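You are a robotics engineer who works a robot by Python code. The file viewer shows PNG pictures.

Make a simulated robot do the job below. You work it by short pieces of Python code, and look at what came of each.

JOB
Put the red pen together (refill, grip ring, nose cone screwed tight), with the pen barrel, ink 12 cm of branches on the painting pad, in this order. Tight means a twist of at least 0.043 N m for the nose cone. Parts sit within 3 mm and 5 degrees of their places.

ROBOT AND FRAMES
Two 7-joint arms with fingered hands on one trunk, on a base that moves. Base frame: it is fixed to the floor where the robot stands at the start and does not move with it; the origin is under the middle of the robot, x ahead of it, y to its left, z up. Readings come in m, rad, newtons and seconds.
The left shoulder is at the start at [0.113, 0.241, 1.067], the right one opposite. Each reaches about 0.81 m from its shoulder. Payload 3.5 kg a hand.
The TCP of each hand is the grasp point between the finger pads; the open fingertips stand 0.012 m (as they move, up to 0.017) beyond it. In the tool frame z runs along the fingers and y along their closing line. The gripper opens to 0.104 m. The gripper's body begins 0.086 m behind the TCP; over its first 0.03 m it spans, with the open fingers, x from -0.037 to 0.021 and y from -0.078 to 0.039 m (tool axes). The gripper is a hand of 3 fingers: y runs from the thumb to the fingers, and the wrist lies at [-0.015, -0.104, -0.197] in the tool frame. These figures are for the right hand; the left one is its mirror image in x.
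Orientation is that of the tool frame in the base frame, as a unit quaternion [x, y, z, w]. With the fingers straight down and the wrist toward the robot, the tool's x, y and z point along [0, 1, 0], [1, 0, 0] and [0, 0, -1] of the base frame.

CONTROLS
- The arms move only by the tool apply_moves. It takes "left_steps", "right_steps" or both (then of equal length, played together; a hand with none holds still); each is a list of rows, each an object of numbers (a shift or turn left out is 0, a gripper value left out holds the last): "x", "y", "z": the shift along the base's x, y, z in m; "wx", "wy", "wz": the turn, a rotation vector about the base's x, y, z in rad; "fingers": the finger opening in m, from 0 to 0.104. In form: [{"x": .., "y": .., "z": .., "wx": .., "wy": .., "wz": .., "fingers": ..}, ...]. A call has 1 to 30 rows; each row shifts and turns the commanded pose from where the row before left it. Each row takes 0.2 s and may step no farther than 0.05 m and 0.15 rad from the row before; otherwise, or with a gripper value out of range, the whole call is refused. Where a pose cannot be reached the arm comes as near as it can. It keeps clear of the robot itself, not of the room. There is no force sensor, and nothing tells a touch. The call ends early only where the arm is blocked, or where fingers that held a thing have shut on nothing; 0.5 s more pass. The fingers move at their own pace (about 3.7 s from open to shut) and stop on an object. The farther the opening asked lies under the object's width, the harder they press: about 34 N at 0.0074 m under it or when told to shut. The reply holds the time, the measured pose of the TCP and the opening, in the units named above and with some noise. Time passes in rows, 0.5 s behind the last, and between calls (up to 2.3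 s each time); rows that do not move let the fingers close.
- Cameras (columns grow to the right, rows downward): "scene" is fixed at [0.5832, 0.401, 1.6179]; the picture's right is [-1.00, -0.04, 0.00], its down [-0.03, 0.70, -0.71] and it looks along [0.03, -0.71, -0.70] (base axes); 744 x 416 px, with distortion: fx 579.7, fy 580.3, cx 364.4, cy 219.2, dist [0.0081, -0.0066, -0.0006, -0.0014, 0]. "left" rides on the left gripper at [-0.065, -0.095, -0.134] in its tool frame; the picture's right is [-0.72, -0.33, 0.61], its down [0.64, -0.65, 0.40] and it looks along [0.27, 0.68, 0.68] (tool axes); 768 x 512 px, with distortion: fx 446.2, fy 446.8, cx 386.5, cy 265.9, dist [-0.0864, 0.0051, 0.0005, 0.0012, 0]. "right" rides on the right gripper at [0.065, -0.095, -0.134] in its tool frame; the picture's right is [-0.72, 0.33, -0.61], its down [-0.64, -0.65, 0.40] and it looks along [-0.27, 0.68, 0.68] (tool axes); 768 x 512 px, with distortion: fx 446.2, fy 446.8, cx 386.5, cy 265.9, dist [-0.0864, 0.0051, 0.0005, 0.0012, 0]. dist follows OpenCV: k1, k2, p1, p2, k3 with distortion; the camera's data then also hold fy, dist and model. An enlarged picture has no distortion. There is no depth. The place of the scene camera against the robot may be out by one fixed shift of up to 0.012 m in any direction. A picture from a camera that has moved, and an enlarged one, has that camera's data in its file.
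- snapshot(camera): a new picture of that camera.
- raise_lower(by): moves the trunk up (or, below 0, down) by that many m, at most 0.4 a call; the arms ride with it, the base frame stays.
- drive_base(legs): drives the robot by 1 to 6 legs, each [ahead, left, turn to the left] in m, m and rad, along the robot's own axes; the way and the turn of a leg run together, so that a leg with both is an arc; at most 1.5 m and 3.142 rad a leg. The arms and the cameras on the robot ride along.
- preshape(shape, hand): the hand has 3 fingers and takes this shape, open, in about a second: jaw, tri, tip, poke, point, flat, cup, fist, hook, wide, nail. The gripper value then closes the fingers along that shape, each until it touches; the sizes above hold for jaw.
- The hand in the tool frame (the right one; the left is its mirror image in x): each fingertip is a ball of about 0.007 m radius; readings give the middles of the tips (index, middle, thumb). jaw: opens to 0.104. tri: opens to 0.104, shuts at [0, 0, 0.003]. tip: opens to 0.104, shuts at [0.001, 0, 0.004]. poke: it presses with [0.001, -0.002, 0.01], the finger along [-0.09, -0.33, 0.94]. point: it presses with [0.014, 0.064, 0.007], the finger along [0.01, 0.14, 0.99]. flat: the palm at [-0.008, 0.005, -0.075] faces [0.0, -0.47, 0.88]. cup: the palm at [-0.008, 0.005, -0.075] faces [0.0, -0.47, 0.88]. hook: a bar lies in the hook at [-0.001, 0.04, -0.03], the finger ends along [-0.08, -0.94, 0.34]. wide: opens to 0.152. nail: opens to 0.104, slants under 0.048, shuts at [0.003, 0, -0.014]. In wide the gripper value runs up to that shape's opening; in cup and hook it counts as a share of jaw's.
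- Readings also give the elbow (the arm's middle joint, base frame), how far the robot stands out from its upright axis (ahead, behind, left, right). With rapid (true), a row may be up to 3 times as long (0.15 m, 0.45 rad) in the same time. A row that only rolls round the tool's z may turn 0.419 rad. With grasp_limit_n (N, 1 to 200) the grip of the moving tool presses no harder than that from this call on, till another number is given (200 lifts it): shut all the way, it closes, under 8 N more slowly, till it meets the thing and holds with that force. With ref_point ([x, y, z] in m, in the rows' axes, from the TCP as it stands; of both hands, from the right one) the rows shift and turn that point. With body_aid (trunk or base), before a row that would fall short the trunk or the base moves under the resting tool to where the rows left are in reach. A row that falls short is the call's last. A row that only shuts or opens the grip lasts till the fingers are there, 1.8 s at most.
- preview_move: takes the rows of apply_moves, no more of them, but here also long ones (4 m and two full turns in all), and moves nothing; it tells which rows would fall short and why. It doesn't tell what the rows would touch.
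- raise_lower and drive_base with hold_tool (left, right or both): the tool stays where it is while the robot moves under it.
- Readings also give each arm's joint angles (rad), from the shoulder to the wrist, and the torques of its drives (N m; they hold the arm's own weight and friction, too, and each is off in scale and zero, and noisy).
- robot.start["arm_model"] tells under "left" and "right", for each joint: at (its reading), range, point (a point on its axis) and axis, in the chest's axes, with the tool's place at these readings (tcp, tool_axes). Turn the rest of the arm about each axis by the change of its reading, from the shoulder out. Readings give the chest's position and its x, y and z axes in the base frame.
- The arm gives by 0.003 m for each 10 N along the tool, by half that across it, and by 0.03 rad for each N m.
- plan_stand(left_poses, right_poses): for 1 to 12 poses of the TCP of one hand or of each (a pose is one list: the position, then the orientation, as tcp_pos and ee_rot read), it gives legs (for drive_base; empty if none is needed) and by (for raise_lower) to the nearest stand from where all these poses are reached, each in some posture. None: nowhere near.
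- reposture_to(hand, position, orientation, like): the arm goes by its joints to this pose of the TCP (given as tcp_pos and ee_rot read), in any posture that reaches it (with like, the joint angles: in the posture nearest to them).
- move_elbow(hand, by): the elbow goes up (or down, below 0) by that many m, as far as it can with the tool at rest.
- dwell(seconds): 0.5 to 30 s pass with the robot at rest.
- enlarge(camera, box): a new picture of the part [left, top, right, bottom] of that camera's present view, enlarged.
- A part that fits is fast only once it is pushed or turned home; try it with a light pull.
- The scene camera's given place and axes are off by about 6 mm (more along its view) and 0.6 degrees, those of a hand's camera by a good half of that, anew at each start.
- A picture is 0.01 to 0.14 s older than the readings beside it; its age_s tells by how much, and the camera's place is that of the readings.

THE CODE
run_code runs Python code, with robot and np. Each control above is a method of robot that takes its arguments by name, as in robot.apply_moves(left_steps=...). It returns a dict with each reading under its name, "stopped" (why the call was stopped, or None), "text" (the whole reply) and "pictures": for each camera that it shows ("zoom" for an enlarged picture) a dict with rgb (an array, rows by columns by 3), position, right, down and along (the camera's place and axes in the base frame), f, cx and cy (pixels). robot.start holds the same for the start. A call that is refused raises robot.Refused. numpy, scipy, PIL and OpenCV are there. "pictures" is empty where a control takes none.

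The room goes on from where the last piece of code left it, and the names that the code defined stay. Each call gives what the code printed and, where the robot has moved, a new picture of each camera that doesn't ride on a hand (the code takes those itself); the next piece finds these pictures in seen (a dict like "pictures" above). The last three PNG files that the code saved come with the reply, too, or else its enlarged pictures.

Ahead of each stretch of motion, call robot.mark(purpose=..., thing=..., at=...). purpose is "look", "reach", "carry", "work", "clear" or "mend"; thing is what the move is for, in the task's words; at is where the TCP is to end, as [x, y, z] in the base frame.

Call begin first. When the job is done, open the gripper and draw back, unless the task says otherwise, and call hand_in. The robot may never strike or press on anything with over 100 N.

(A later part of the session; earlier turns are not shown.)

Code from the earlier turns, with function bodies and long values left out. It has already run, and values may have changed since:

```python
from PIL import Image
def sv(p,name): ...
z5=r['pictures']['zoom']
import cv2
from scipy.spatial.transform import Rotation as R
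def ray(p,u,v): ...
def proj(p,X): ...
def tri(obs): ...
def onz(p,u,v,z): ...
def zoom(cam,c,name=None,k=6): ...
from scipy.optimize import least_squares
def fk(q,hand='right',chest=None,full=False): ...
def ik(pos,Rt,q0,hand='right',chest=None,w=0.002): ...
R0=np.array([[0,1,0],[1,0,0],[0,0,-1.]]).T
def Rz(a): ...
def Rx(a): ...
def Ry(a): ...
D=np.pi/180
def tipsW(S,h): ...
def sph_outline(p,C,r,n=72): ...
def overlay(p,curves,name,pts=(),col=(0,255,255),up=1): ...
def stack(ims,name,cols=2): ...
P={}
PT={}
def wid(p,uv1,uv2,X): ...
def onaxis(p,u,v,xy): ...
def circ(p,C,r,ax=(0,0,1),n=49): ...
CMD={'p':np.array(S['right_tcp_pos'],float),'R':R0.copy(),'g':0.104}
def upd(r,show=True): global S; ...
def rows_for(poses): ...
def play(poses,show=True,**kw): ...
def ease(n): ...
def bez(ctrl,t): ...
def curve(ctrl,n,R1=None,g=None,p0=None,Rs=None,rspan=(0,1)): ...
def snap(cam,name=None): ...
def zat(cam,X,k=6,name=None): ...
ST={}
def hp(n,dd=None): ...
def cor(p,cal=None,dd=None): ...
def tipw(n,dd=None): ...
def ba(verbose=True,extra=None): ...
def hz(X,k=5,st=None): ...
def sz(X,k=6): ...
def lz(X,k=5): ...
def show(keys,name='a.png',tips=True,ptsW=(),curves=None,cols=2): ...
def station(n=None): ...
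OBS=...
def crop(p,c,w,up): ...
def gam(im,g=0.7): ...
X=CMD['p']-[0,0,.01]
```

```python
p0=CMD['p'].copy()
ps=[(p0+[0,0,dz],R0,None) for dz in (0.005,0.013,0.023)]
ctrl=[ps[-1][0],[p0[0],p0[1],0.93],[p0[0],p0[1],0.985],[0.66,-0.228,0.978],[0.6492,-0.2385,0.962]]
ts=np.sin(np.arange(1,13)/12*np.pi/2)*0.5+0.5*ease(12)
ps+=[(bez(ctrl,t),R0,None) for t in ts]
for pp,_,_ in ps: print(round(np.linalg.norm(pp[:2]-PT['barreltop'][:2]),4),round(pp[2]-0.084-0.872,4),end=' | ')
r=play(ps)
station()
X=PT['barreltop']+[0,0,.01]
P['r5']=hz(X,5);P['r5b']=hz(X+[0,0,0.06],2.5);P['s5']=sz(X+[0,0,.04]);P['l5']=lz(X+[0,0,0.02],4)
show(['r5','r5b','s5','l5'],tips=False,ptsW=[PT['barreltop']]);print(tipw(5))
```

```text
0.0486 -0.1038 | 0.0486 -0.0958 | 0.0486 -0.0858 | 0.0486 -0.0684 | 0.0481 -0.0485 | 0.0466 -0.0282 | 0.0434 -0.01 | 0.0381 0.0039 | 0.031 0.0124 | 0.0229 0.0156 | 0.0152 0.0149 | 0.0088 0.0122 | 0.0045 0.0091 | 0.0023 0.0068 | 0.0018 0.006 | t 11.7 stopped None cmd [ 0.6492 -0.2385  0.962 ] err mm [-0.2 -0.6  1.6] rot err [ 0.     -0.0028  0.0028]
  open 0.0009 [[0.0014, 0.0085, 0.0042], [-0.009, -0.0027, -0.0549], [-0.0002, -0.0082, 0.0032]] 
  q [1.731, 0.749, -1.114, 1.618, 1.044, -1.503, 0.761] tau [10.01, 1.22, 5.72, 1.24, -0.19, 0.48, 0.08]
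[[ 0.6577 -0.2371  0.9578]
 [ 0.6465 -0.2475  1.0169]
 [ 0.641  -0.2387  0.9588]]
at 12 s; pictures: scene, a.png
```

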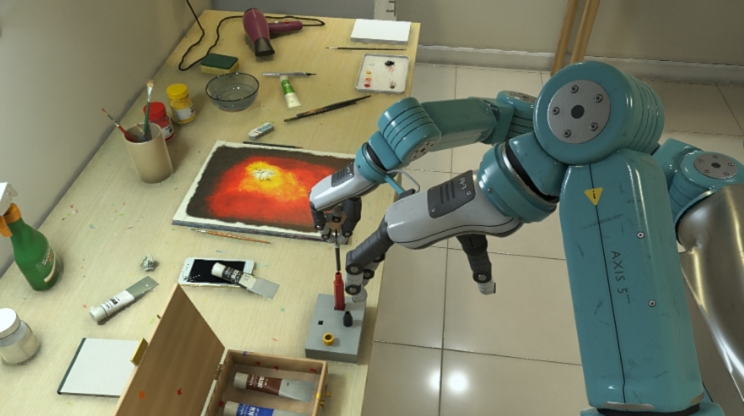

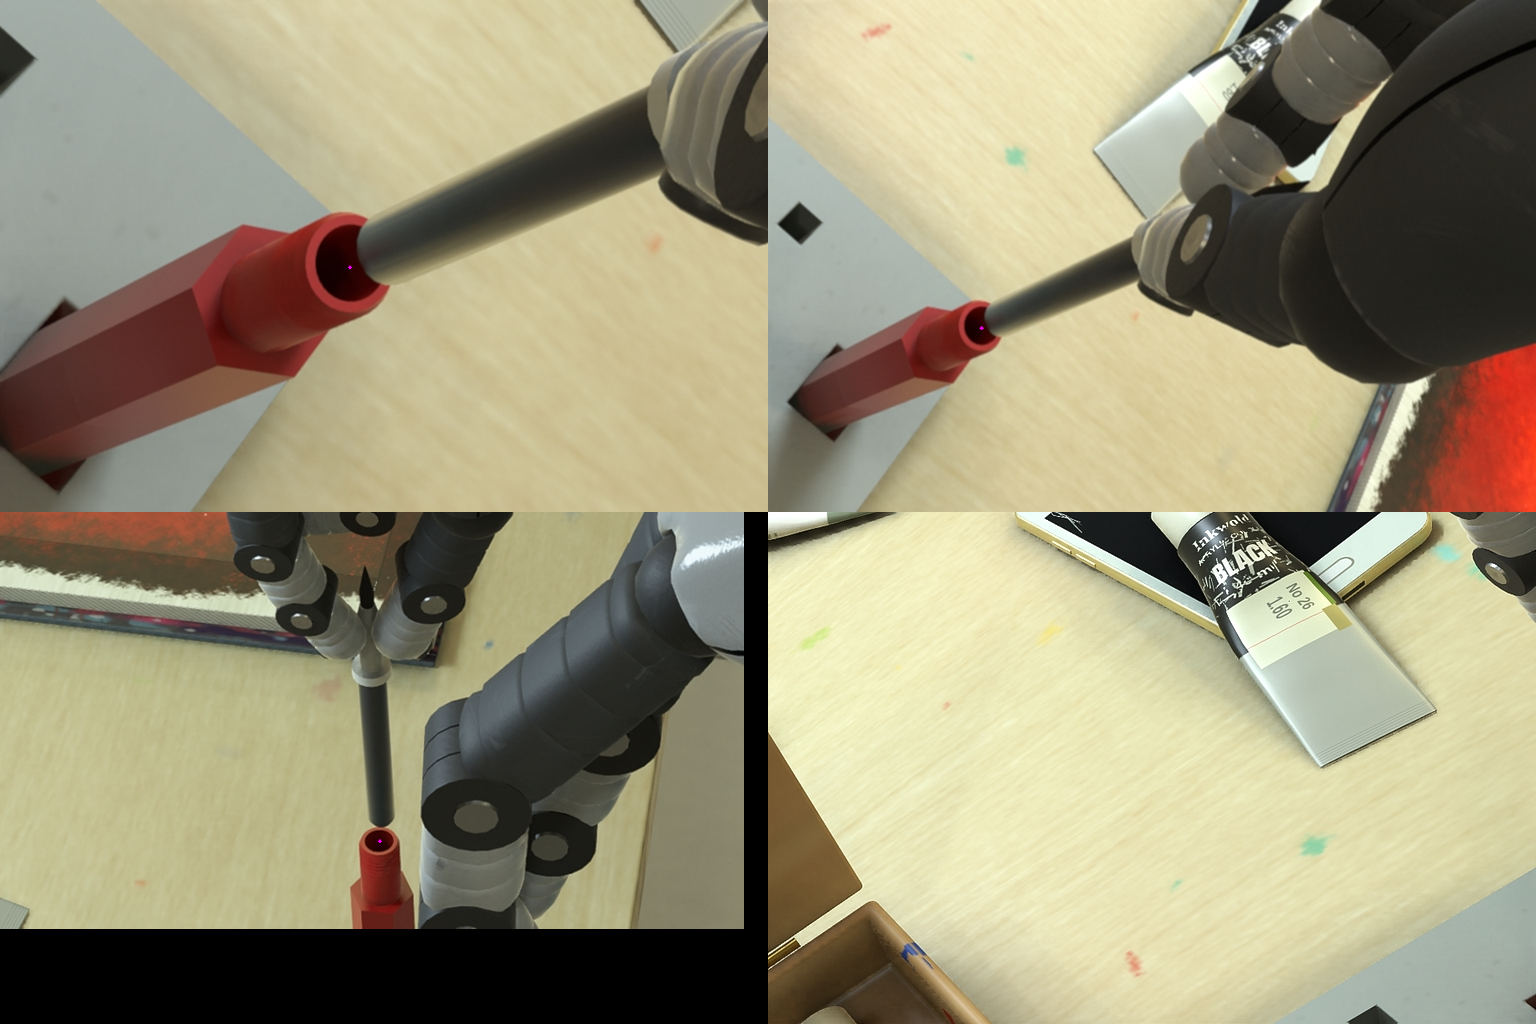

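```python
from scipy.ndimage import map_coordinates, gaussian_filter
def projN(q,X):
    d=np.asarray(X)-q['position'];z=d@q['along']
    return np.stack([q['cx']+q['f']*(d@q['right'])/z,q['cy']+q['f']*(d@q['down'])/z],-1)
def frame(q,C,ax):
    ax=np.array(ax,float)/np.linalg.norm(ax);v=q['position']-C;v=v-ax*(v@ax);L=np.linalg.norm(v);e1=v/L
    return e1,np.cross(ax,e1),L
def arc(q,C,r,ax=(0,0,1),a0=0,a1=360,n=40):   # 0 deg = side toward the camera
    e1,e2,_=frame(q,C,ax);t=np.linspace(a0,a1,n)*D
    return projN(q,C+r*(np.cos(t)[:,None]*e1+np.sin(t)[:,None]*e2))
def side(q,C,r,ax,h0,h1,sg,n=25):
    e1,e2,L=frame(q,C,ax);c=r/L;ax=np.array(ax,float)/np.linalg.norm(ax)
    return projN(q,C+r*(c*e1+sg*np.sqrt(1-c*c)*e2)+np.linspace(h0,h1,n)[:,None]*ax)
def edges(p,cv,w):
    if 'sm' not in p: p['sm']=gaussian_filter(np.asarray(p['rgb']).astype(float),(0.7,0.7,0))
    t=np.gradient(cv,axis=0);t/=np.linalg.norm(t,axis=1)[:,None];nn=np.c_[-t[:,1],t[:,0]]
    s=np.arange(-w,w+.01,.2);pr=0
    for o in (-1,0,1):
        xy=cv[:,None]+s[None,:,None]*nn[:,None]+o*t[:,None]
        pr=pr+np.stack([map_coordinates(p['sm'][...,c],[xy[...,1],xy[...,0]],order=1,mode='nearest') for c in range(3)],-1)/3
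    gr=np.linalg.norm(gaussian_filter(pr,(0,3,0),order=(0,1,0),mode='nearest'),axis=-1)*5
    i=gr.argmax(1);m=gr.max(1);ok=(m>2.5)&(i>1)&(i<len(s)-2)
    return cv+s[i][:,None]*nn,nn,ok
def fit(model,x0,pics,ws=(7,4,2.5),prior=None,name=None,up=2,pad=40):
    x=np.array(x0,float);qs=[cor(p) for p in pics]
    for w in ws:
        E=[[edges(p,cv,w*(1 if p['cam']!='scene' else 0.75)) for cv in model(x,q)] for p,q in zip(pics,qs)]
        def f(x):
            res=[]
            for q,Ep in zip(qs,E):
                for cv,(e,nn,ok) in zip(model(x,q),Ep): res+=list((((cv-e)*nn).sum(1))[ok])
            if prior is not None: res+=list((x-np.array(x0))/prior)
            return np.array(res)
        s=least_squares(f,x,loss='cauchy',f_scale=0.7,x_scale=1e-3);x=s.x
    print('fit',x,'n',len(s.fun),'med res',round(float(np.median(np.abs(s.fun))),2))
    ims=[]
    for p,q,Ep in zip(pics,qs,E):
        cv=model(x,q);im=overlay(p,cv,None,[e_ for e,nn,ok in Ep for e_ in e[ok][::2]],up=up);al=np.vstack(cv)
        lo=np.maximum(al.min(0)-pad,0).astype(int)*up;hi=(al.max(0)+pad).astype(int)*up
        ims.append(im[lo[1]:hi[1],lo[0]:hi[0]])
    if name: stack(ims,name,len(ims))
    return x
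np.set_printoptions(precision=5)
def m_mouth(x,q):
    if q['cam']=='scene': return [arc(q,x[:3],x[3]),arc(q,x[:3],x[4],a0=90,a1=270)]
    return [arc(q,x[:3],x[3],a0=-120,a1=120),arc(q,x[:3],x[4],a0=-120,a1=120)]
xm=fit(m_mouth,np.r_[PT['barreltop'],.004,.0055],[P['r5'],P['s5']],name='a.png',up=3)
B0=tri([(cor(P['r5']),386,251),(cor(P['s5']),381,817-512)]);print(B0)
def m_tube(x,q):
    ax=np.array([x[3],x[4],1.]);h=0.048 if q['cam']!='scene' else 0.055
    return [side(q,x[:3],x[5],ax,0.003,h,1),side(q,x[:3],x[5],ax,0.003,h,-1),arc(q,x[:3],x[5],ax,-80,80,20)]
xt=fit(m_tube,np.r_[B0[0],0,-0.02,.0036],[P['r5'],P['s5']],name='b.png')
```

```text
fit [ 0.64981 -0.2399   0.87247  0.00406  0.00519] n 160 med res 0.14
(array([ 0.6487 , -0.23969,  0.88272]), [1.048388370278287e-05, 1.0483883702875007e-05])
fit [ 0.64873 -0.23953  0.88379  0.00746 -0.01105  0.00377] n 140 med res 0.43
at 12 s; pictures: a.png, b.png
```

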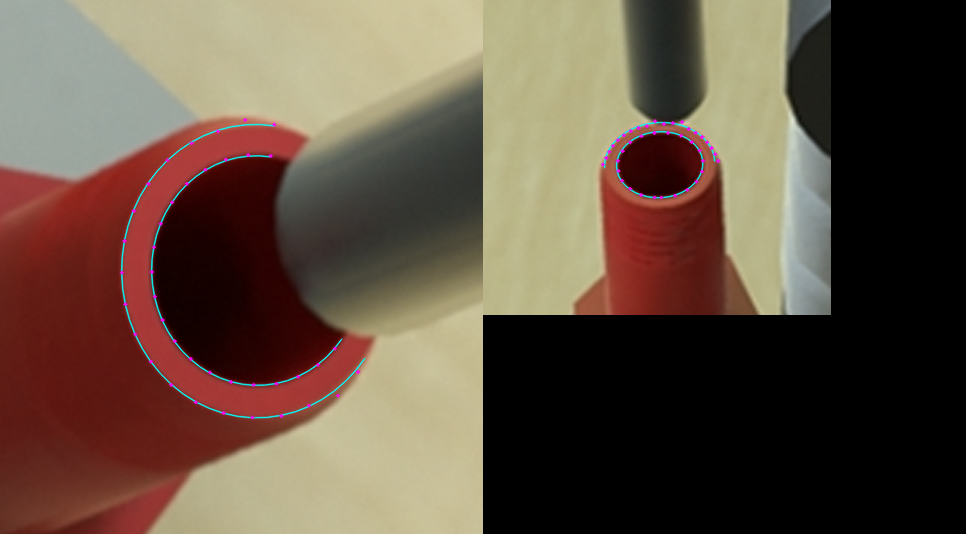

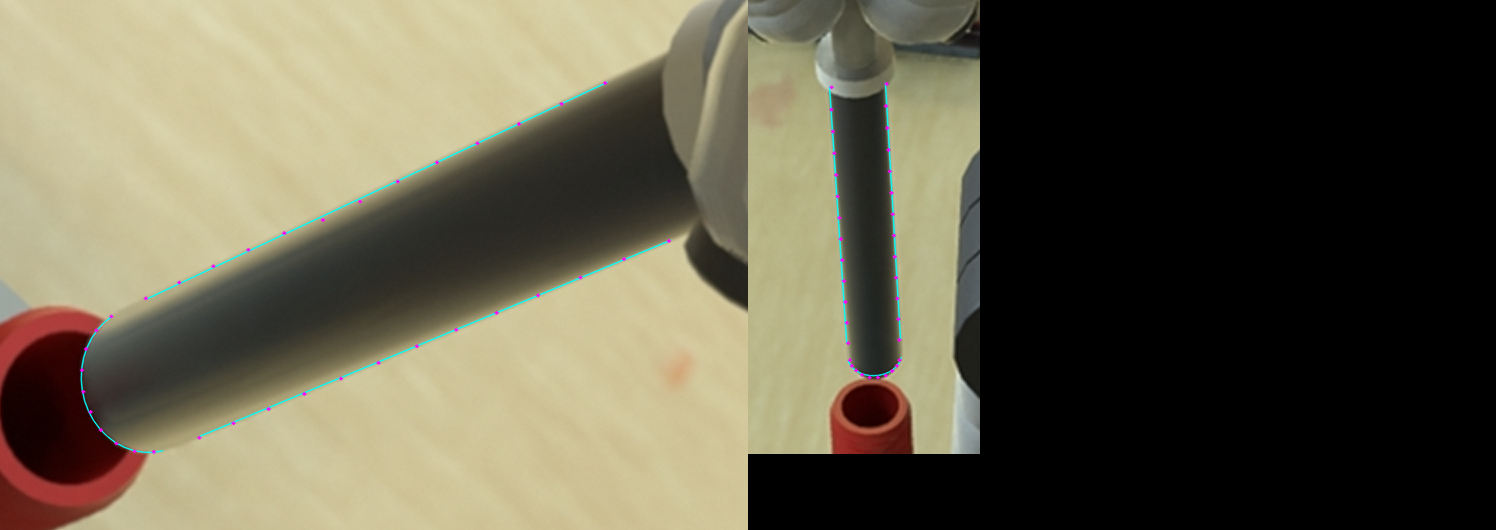

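```python
def align(pt,ax,to,axto=(0,0,1)):
    ax=np.array(ax,float)/np.linalg.norm(ax);axto=np.array(axto,float)/np.linalg.norm(axto)
    w=np.cross(ax,axto);s=np.linalg.norm(w);Rr=R.from_rotvec(w/s*np.arcsin(s) if s>1e-9 else w).as_matrix()
    return np.array(to)+Rr@(CMD['p']-pt),Rr@CMD['R']
to=xm[:3]+[0,0,0.0022]
pp,RR=align(xt[:3],[xt[3],xt[4],1],to)
r=play(curve([pp],3,RR));station()
P['r6']=hz(to+[0,0,.012],5);P['s6']=sz(to+[0,0,.03])
def m_mouth(x,q):
    return [arc(q,x[:3],.00406,a0=-75,a1=75),arc(q,x[:3],.00519,a0=-100,a1=100)]+([side(q,x[:3],x[3],(0,0,1),-.008,-.002,s_,10) for s_ in (1,-1)])
xm6=fit(m_mouth,np.r_[xm[:3],.0055],[P['r6'],P['s6']],ws=(4,3,2),name='a.png',up=4)
xt6=fit(m_tube,np.r_[to,0,0,.00377],[P['r6'],P['s6']],name='b.png',ws=(4,3,2))
print(xt6[:3]-xm6[:3])
```

```text
t 12.6 stopped None cmd [ 0.6497  -0.238    0.95287] err mm [-0.99527  0.29701  0.6344 ] rot err [ 0.00398 -0.00244  0.00003]
  open 0.0009 [[0.0014, 0.0085, 0.0042], [-0.009, -0.0027, -0.0549], [-0.0002, -0.0082, 0.0032]] 
  q [1.71, 0.754, -1.121, 1.637, 1.019, -1.489, 0.773] tau [10.0, 1.55, 5.68, 1.42, -0.25, 0.57, 0.13]
fit [ 0.6498  -0.24019  0.87194  0.00575] n 153 med res 0.32
fit [ 0.64932 -0.23955  0.87583 -0.00223  0.00136  0.00375] n 135 med res 0.37
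[-0.00048  0.00064  0.00388]
at 13 s; pictures: scene, a.png, b.png
```

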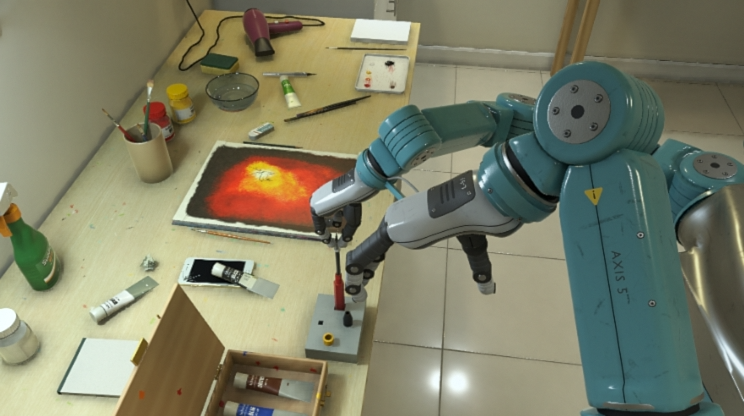

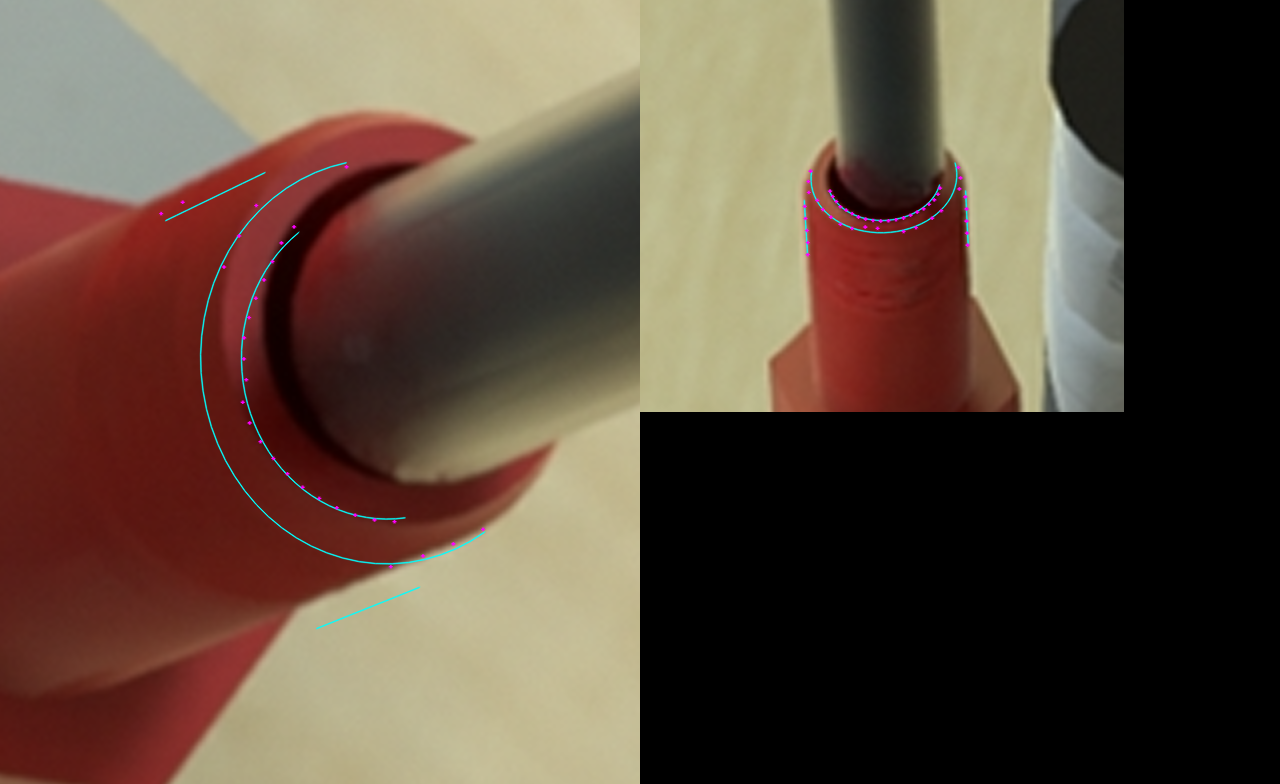

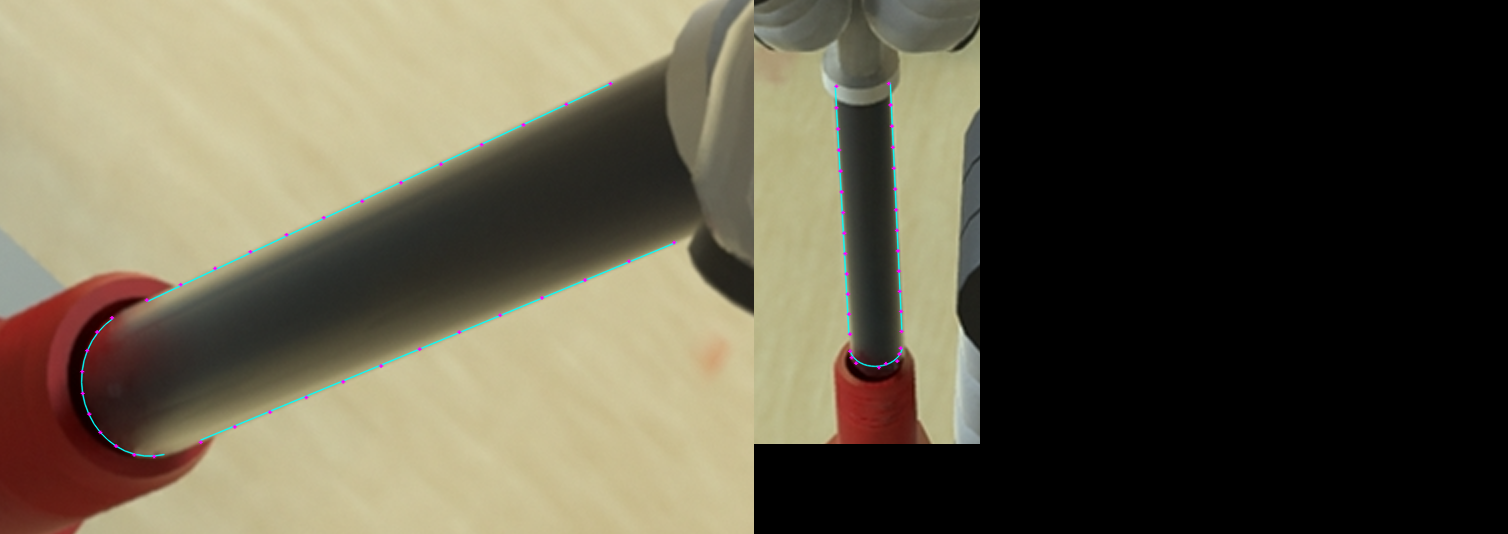

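```python
MOUTH=xm[:3].copy()
def anchor(p,model,X,duv=(0,0),ws=(4,3,2),name=None):
    q=cor(p);d=X-q['position'];dep=d@q['along'];d/=np.linalg.norm(d)
    e1=np.cross(q['down'],d);e1/=np.linalg.norm(e1);e2=np.cross(d,e1)
    x=fit(lambda x,q:model(X+x[0]*e1+x[1]*e2,q),np.array(duv)*dep/q['f'],[p],ws=ws,name=name,up=4)
    ST[p['st']]['d'][:3]-=x[0]*e1+x[1]*e2;print('station',ST[p['st']]['d'])
mm=lambda C,q:[arc(q,C,.00406,a0=-75,a1=75),arc(q,C,.00519,a0=-100,a1=100)]
anchor(P['r6'],mm,MOUTH,(2,-7),name='a.png')
xt6=fit(m_tube,np.r_[to+ST[6]['d'][:3],0,0,.00377],[P['r6'],P['s6']],name='b.png',ws=(4,3,2))
print(xt6[:3]-MOUTH)
```

```text
fit [ 0.00052 -0.00066] n 80 med res 0.22
station [-0.00077 -0.      -0.00034  0.       0.       0.     ]
fit [ 0.64937 -0.24013  0.87358 -0.00255  0.00176  0.00378] n 140 med res 0.35
[-0.00044 -0.00024  0.00111]
at 13 s; pictures: a.png, b.png
```

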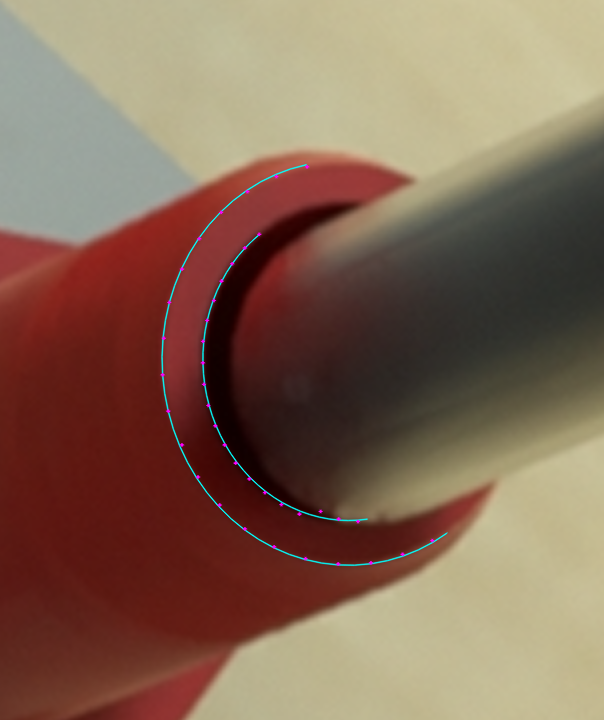

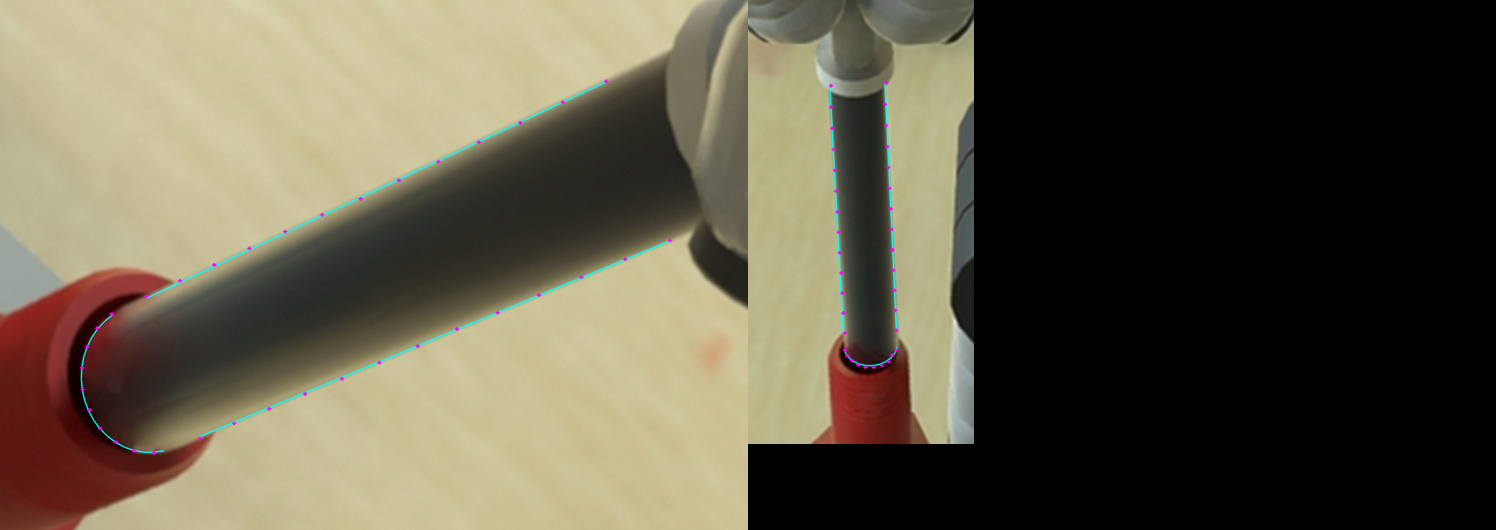

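```python
p0=CMD['p']+[0.00045,0.00024,0]
r=play([(p0+[0,0,dz],CMD['R'],None) for dz in (-0.0002,-0.001,-0.003,-0.006)]);n=station()
P['r7']=hz(MOUTH+[0,0,.012],5);P['s7']=sz(MOUTH+[0,0,.03])
show(['r7','s7'],tips=False)
```

```text
t 13.7 stopped None cmd [ 0.65015 -0.23776  0.94687] err mm [-0.14527 -0.64299  0.2344 ] rot err [ 0.00398 -0.00244  0.00003]
  open 0.0009 [[0.0014, 0.0085, 0.0042], [-0.009, -0.0027, -0.0549], [-0.0002, -0.0082, 0.0032]] 
  q [1.698, 0.754, -1.124, 1.637, 1.011, -1.478, 0.777] tau [9.98, 0.37, 5.62, 1.41, -0.25, 0.52, 0.11]
at 14 s; pictures: scene, a.png
```

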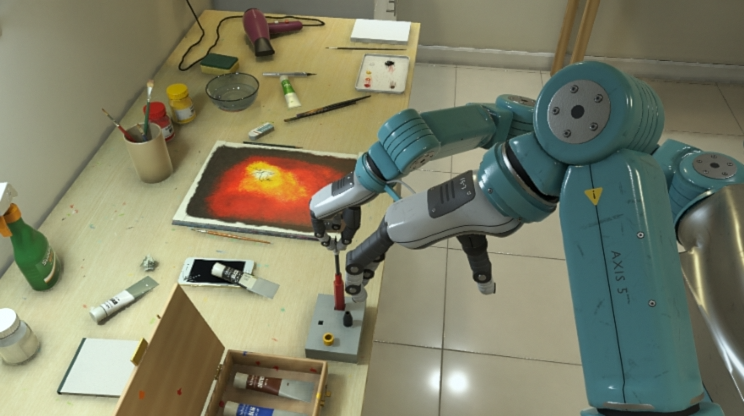

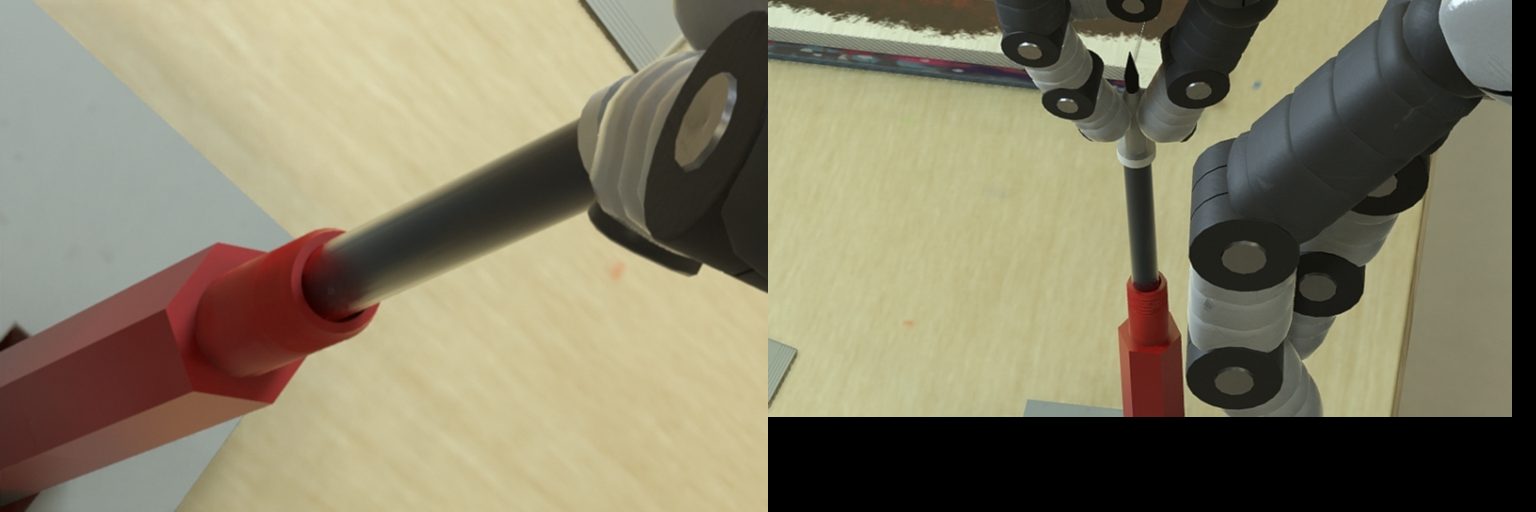

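```python
r=play(curve([[CMD['p'][0]+0.0001,CMD['p'][1],0.8937]],10));n=station()
P['r8']=hz(MOUTH+[0,0,.005],5);P['s8']=sz(MOUTH+[0,0,.0])
show(['r8','s8'],tips=False)
Image.fromarray(gam(crop(P['s8'],(372,190),(200,230),4))).save('b.png')
```

```text
t 16.0 stopped None cmd [ 0.65025 -0.23776  0.8937 ] err mm [-1.54527 -1.64299  0.2    ] rot err [ 0.00398 -0.00244  0.00003]
  open 0.001 [[0.0014, 0.0085, 0.0042], [-0.009, -0.0027, -0.0549], [-0.0002, -0.0082, 0.0032]] 
  q [1.588, 0.775, -1.147, 1.669, 0.934, -1.388, 0.813] tau [9.46, 1.08, 5.38, 1.48, -0.21, 0.46, 0.1]
crop origin 272 75 up 4
at 16 s; pictures: scene, a.png, b.png
```

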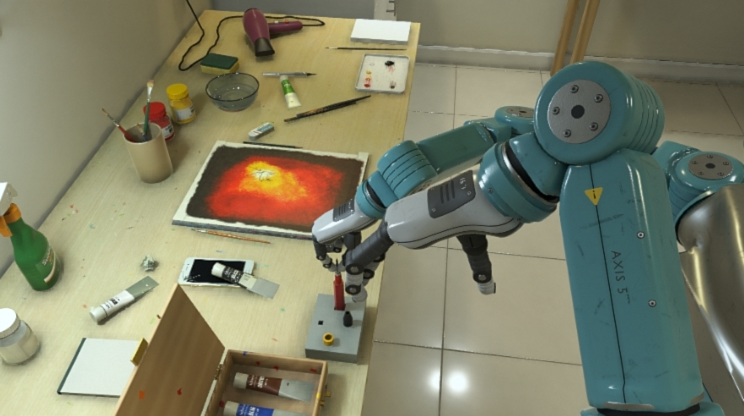

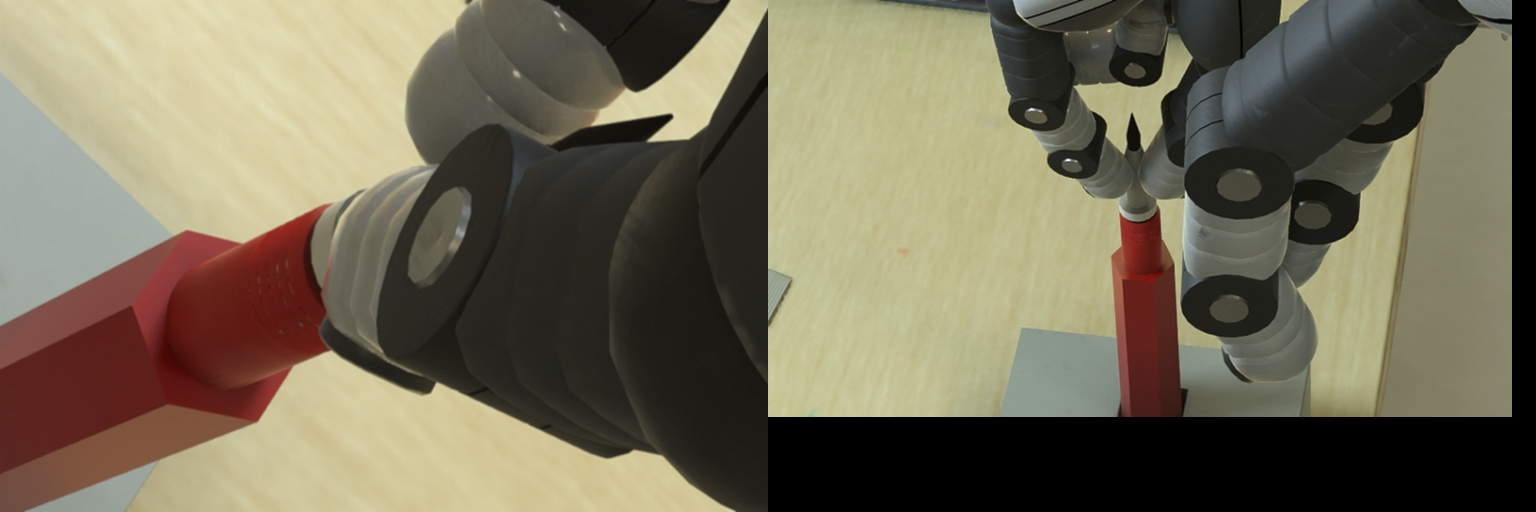

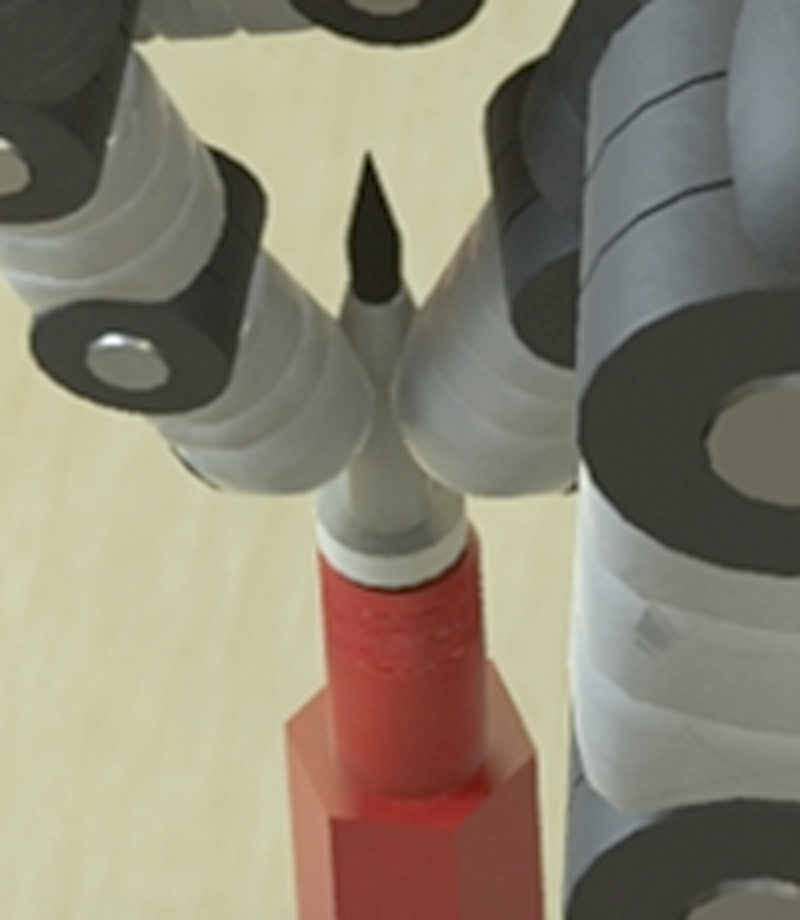

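```python
p0=CMD['p'].copy()
robot.mark(purpose='work',thing='refill',at=(p0-[0,0,.003]).tolist())
r=play([(p0+[0,0,dz],CMD['R'],None) for dz in (-0.001,-0.002,-0.003)]);n=station()
P['r9']=hz(MOUTH+[0,0,.005],5);P['s9']=sz(MOUTH+[0,0,.0])
stack([gam(crop(P[k],(372,190),(160,230),4)) for k in ('s8','s9')],'b.png')
sv(P['r9'],'a.png')
```

```text
t 16.7 stopped None cmd [ 0.65025 -0.23776  0.8907 ] err mm [-0.44527  0.35701  1.9    ] rot err [ 0.00257 -0.00385  0.00003]
  open 0.001 [[0.0014, 0.0085, 0.0042], [-0.009, -0.0027, -0.0549], [-0.0002, -0.0082, 0.0032]] 
  q [1.585, 0.775, -1.148, 1.67, 0.93, -1.384, 0.815] tau [8.83, 2.13, 4.89, 1.54, -0.14, 0.33, 0.08]
crop origin 292 75 up 4
crop origin 292 75 up 4
at 17 s; pictures: scene, b.png, a.png
```

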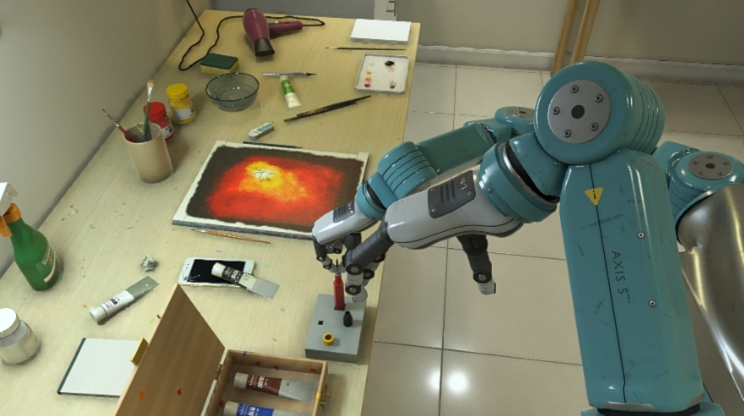

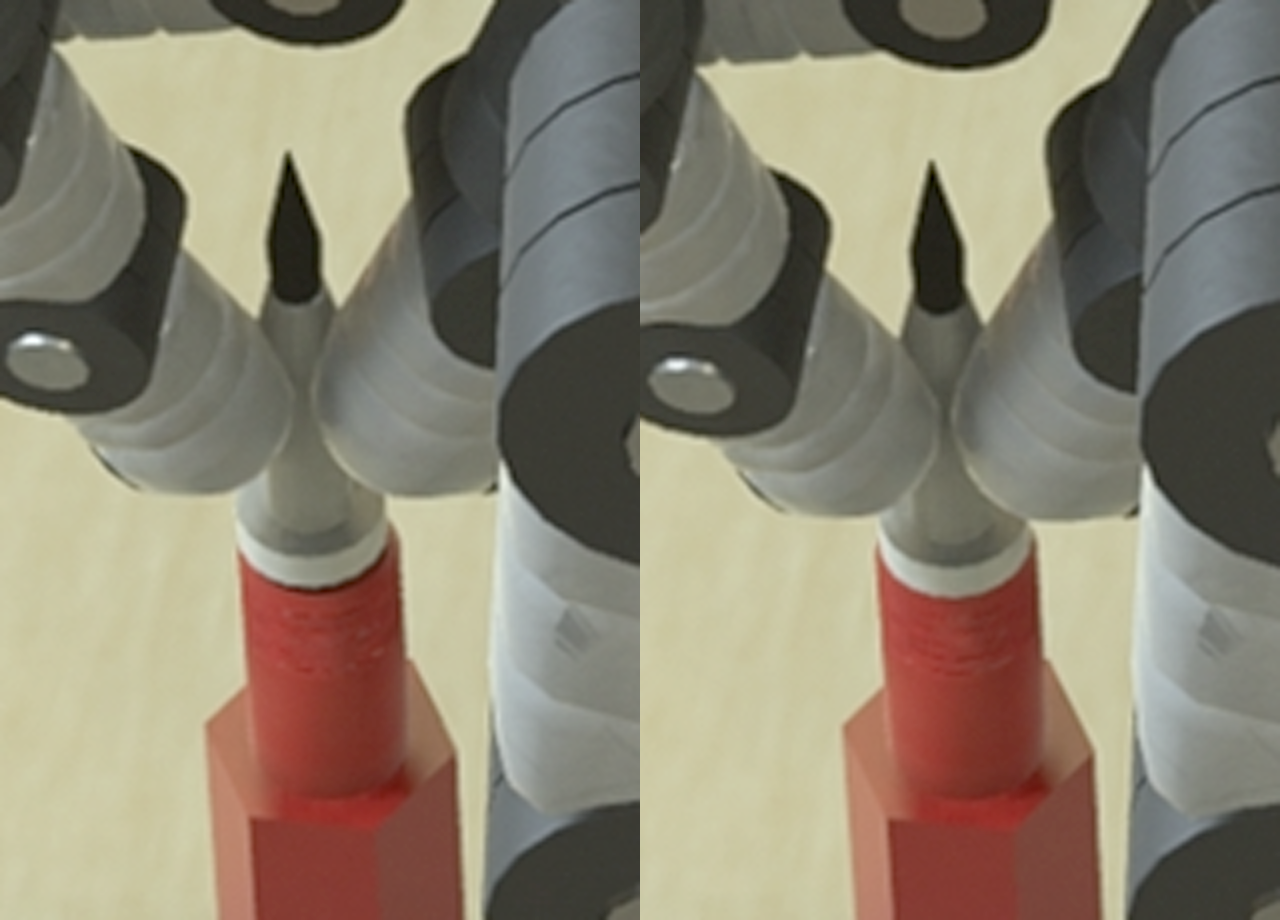

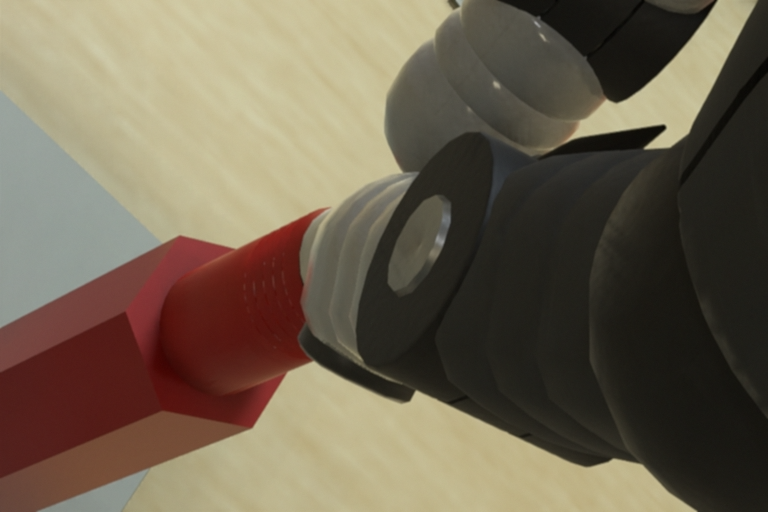

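```python
p0=CMD['p'].copy()
robot.mark(purpose='work',thing='refill',at=(p0+[0,0,.003]).tolist())
r=play([(p0+[0,0,dz],CMD['R'],None) for dz in (0.0015,0.003)]);n=station()
P['s10']=sz(MOUTH+[0,0,.0])
stack([gam(crop(P[k],(372,190),(160,230),4)) for k in ('s9','s10')],'b.png')
```

```text
t 17.5 stopped None cmd [ 0.65025 -0.23776  0.8937 ] err mm [-0.34527  0.65701  0.3    ] rot err [ 0.00398 -0.00244  0.00003]
  open 0.0023 [[0.0014, 0.0085, 0.0042], [-0.009, -0.0027, -0.0549], [-0.0002, -0.0079, 0.003]] 
  q [1.587, 0.775, -1.145, 1.67, 0.934, -1.389, 0.813] tau [10.4, 1.72, 5.81, 1.53, -0.22, 0.49, 0.08]
crop origin 292 75 up 4
crop origin 292 75 up 4
at 18 s; pictures: scene, b.png
```

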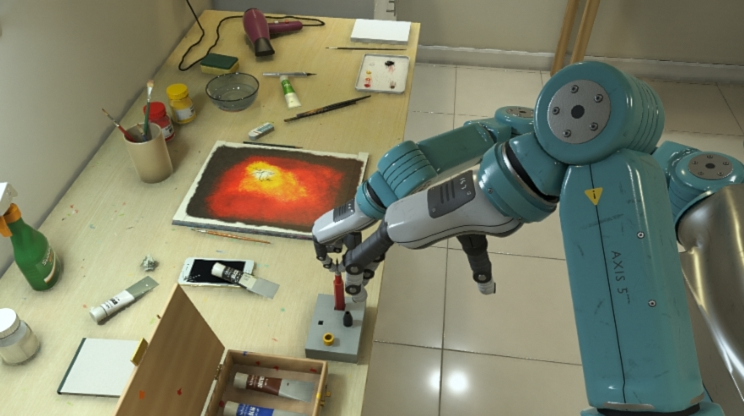

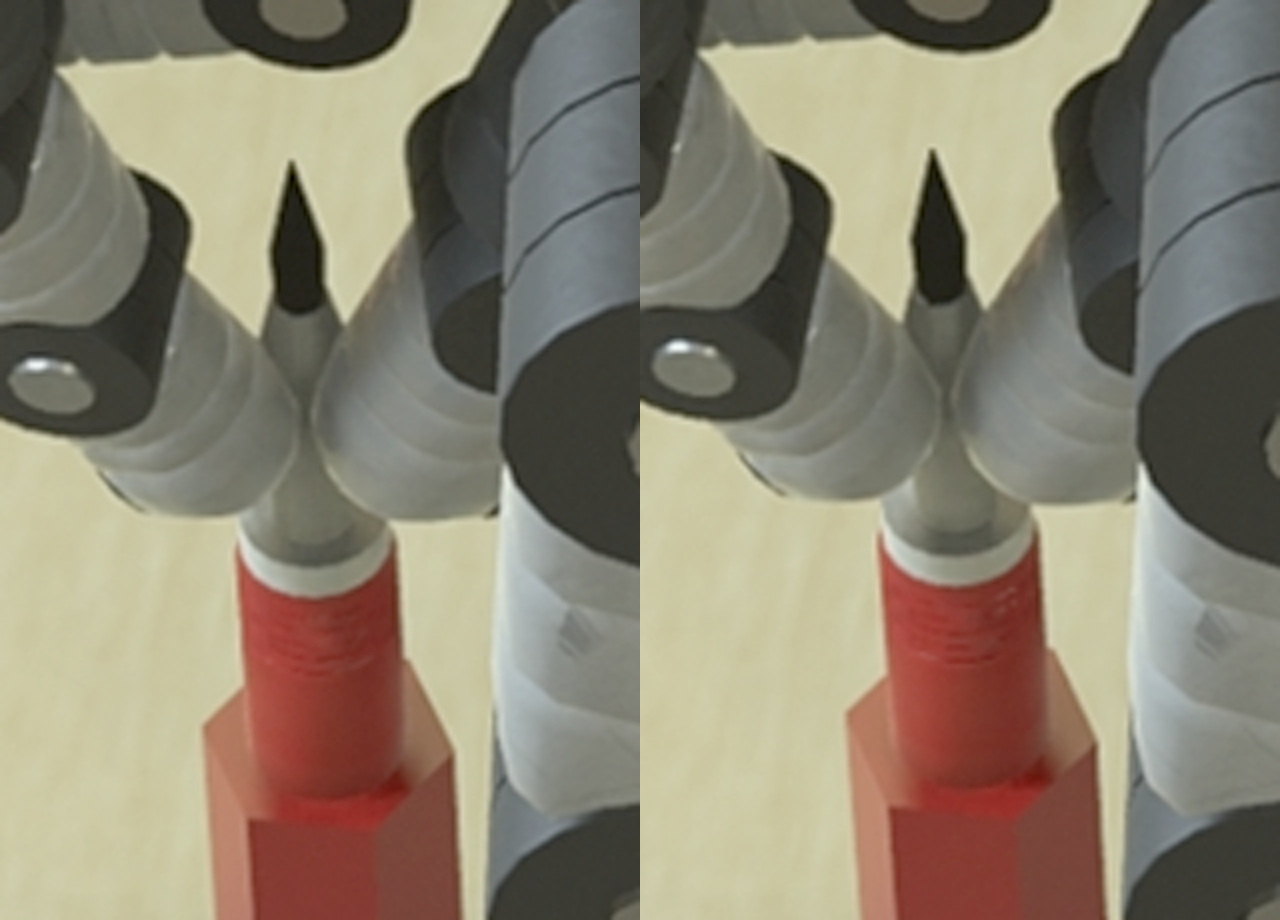

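```python
p0=CMD['p'].copy()
robot.mark(purpose='clear',thing='refill',at=[0.652,-0.23,0.935])
ps=[(p0+[0,0,-0.0025],CMD['R'],None),(p0+[0,0,-0.0025],CMD['R'],0.022)]
r=play(ps)
RING=PT['ringtop'].copy();print(RING,PT['refhole'])
gp=np.array([RING[0]-0.001,RING[1]+0.0022,0.7925])
robot.mark(purpose='reach',thing='grip ring',at=gp.tolist())
ps=curve([p0+[0,0,0.06],[0.655,-0.215,0.965],[gp[0],gp[1],0.95],[gp[0],gp[1],0.89]],10,R0,g=0.06)
r=play(ps)
r=robot.preshape(shape='tri',hand='right');upd(r)
r=play(curve([gp+[0,0,0.016]],13,g=0.028),grasp_limit_n=8);n=station()
P['r11']=hz(RING+[0,0,.005],4);P['s11']=sz(RING+[0,-.03,.03]);P['l11']=lz(RING,6)
show(['r11','s11','l11'],ptsW=[RING]);print(tipw(n))
```

```text
t 19.5 stopped None cmd [ 0.65025 -0.23776  0.8912 ] err mm [-0.64527 -0.04299  2.     ] rot err [ 0.00398 -0.00244  0.00003]
  open 0.0212 [[0.0, 0.0177, 0.0044], [-0.0082, -0.0027, -0.0473], [-0.0004, -0.0193, 0.0028]] 
  q [1.583, 0.775, -1.147, 1.67, 0.93, -1.386, 0.815] tau [10.01, 1.7, 5.66, 1.46, -0.23, 0.47, 0.08]
[ 0.66481 -0.16525  0.79339] [ 0.68216 -0.20442  0.77993]
t 21.9 stopped None cmd [ 0.66381 -0.16305  0.89   ] err mm [-1.90765 -0.44807  0.4    ] rot err [-0.       0.00283  0.     ]
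  open 0.0588 [[0.0004, 0.0366, 0.004], [-0.0085, -0.003, -0.0467], [0.0002, -0.0365, 0.0033]] 
  q [1.637, 0.574, -1.213, 1.569, 0.887, -1.424, 0.918] tau [10.73, 1.38, 5.8, 1.72, -0.25, 0.48, 0.08]
t 22.8 stopped None cmd [ 0.66381 -0.16305  0.89   ] err mm [-2.00765 -0.44807  0.7    ] rot err [-0.       0.00283  0.     ]
  open 0.0951 [[0.007, 0.0573, 0.003], [-0.0096, 0.0564, 0.0039], [0.0003, -0.0583, 0.0014]] 
  q [1.637, 0.574, -1.213, 1.571, 0.888, -1.424, 0.916] tau [11.12, 0.9, 5.65, 1.51, -0.26, 0.46, 0.08]
t 25.8 stopped None cmd [ 0.66381 -0.16305  0.8085 ] err mm [-1.40765  1.05193  0.8    ] rot err [-0.       0.00283  0.     ]
  open 0.0294 [[0.0088, 0.021, 0.0036], [-0.0088, 0.0203, 0.0038], [0.0006, -0.0219, 0.0031]] 
  q [1.485, 0.574, -1.255, 1.552, 0.759, -1.292, 0.958] tau [10.55, 1.22, 5.55, 2.05, -0.26, 0.46, 0.08]
[[ 0.68481 -0.15425  0.8049 ]
 [ 0.68411 -0.17185  0.8047 ]
 [ 0.64191 -0.16245  0.8054 ]]
at 26 s; pictures: scene, a.png
```

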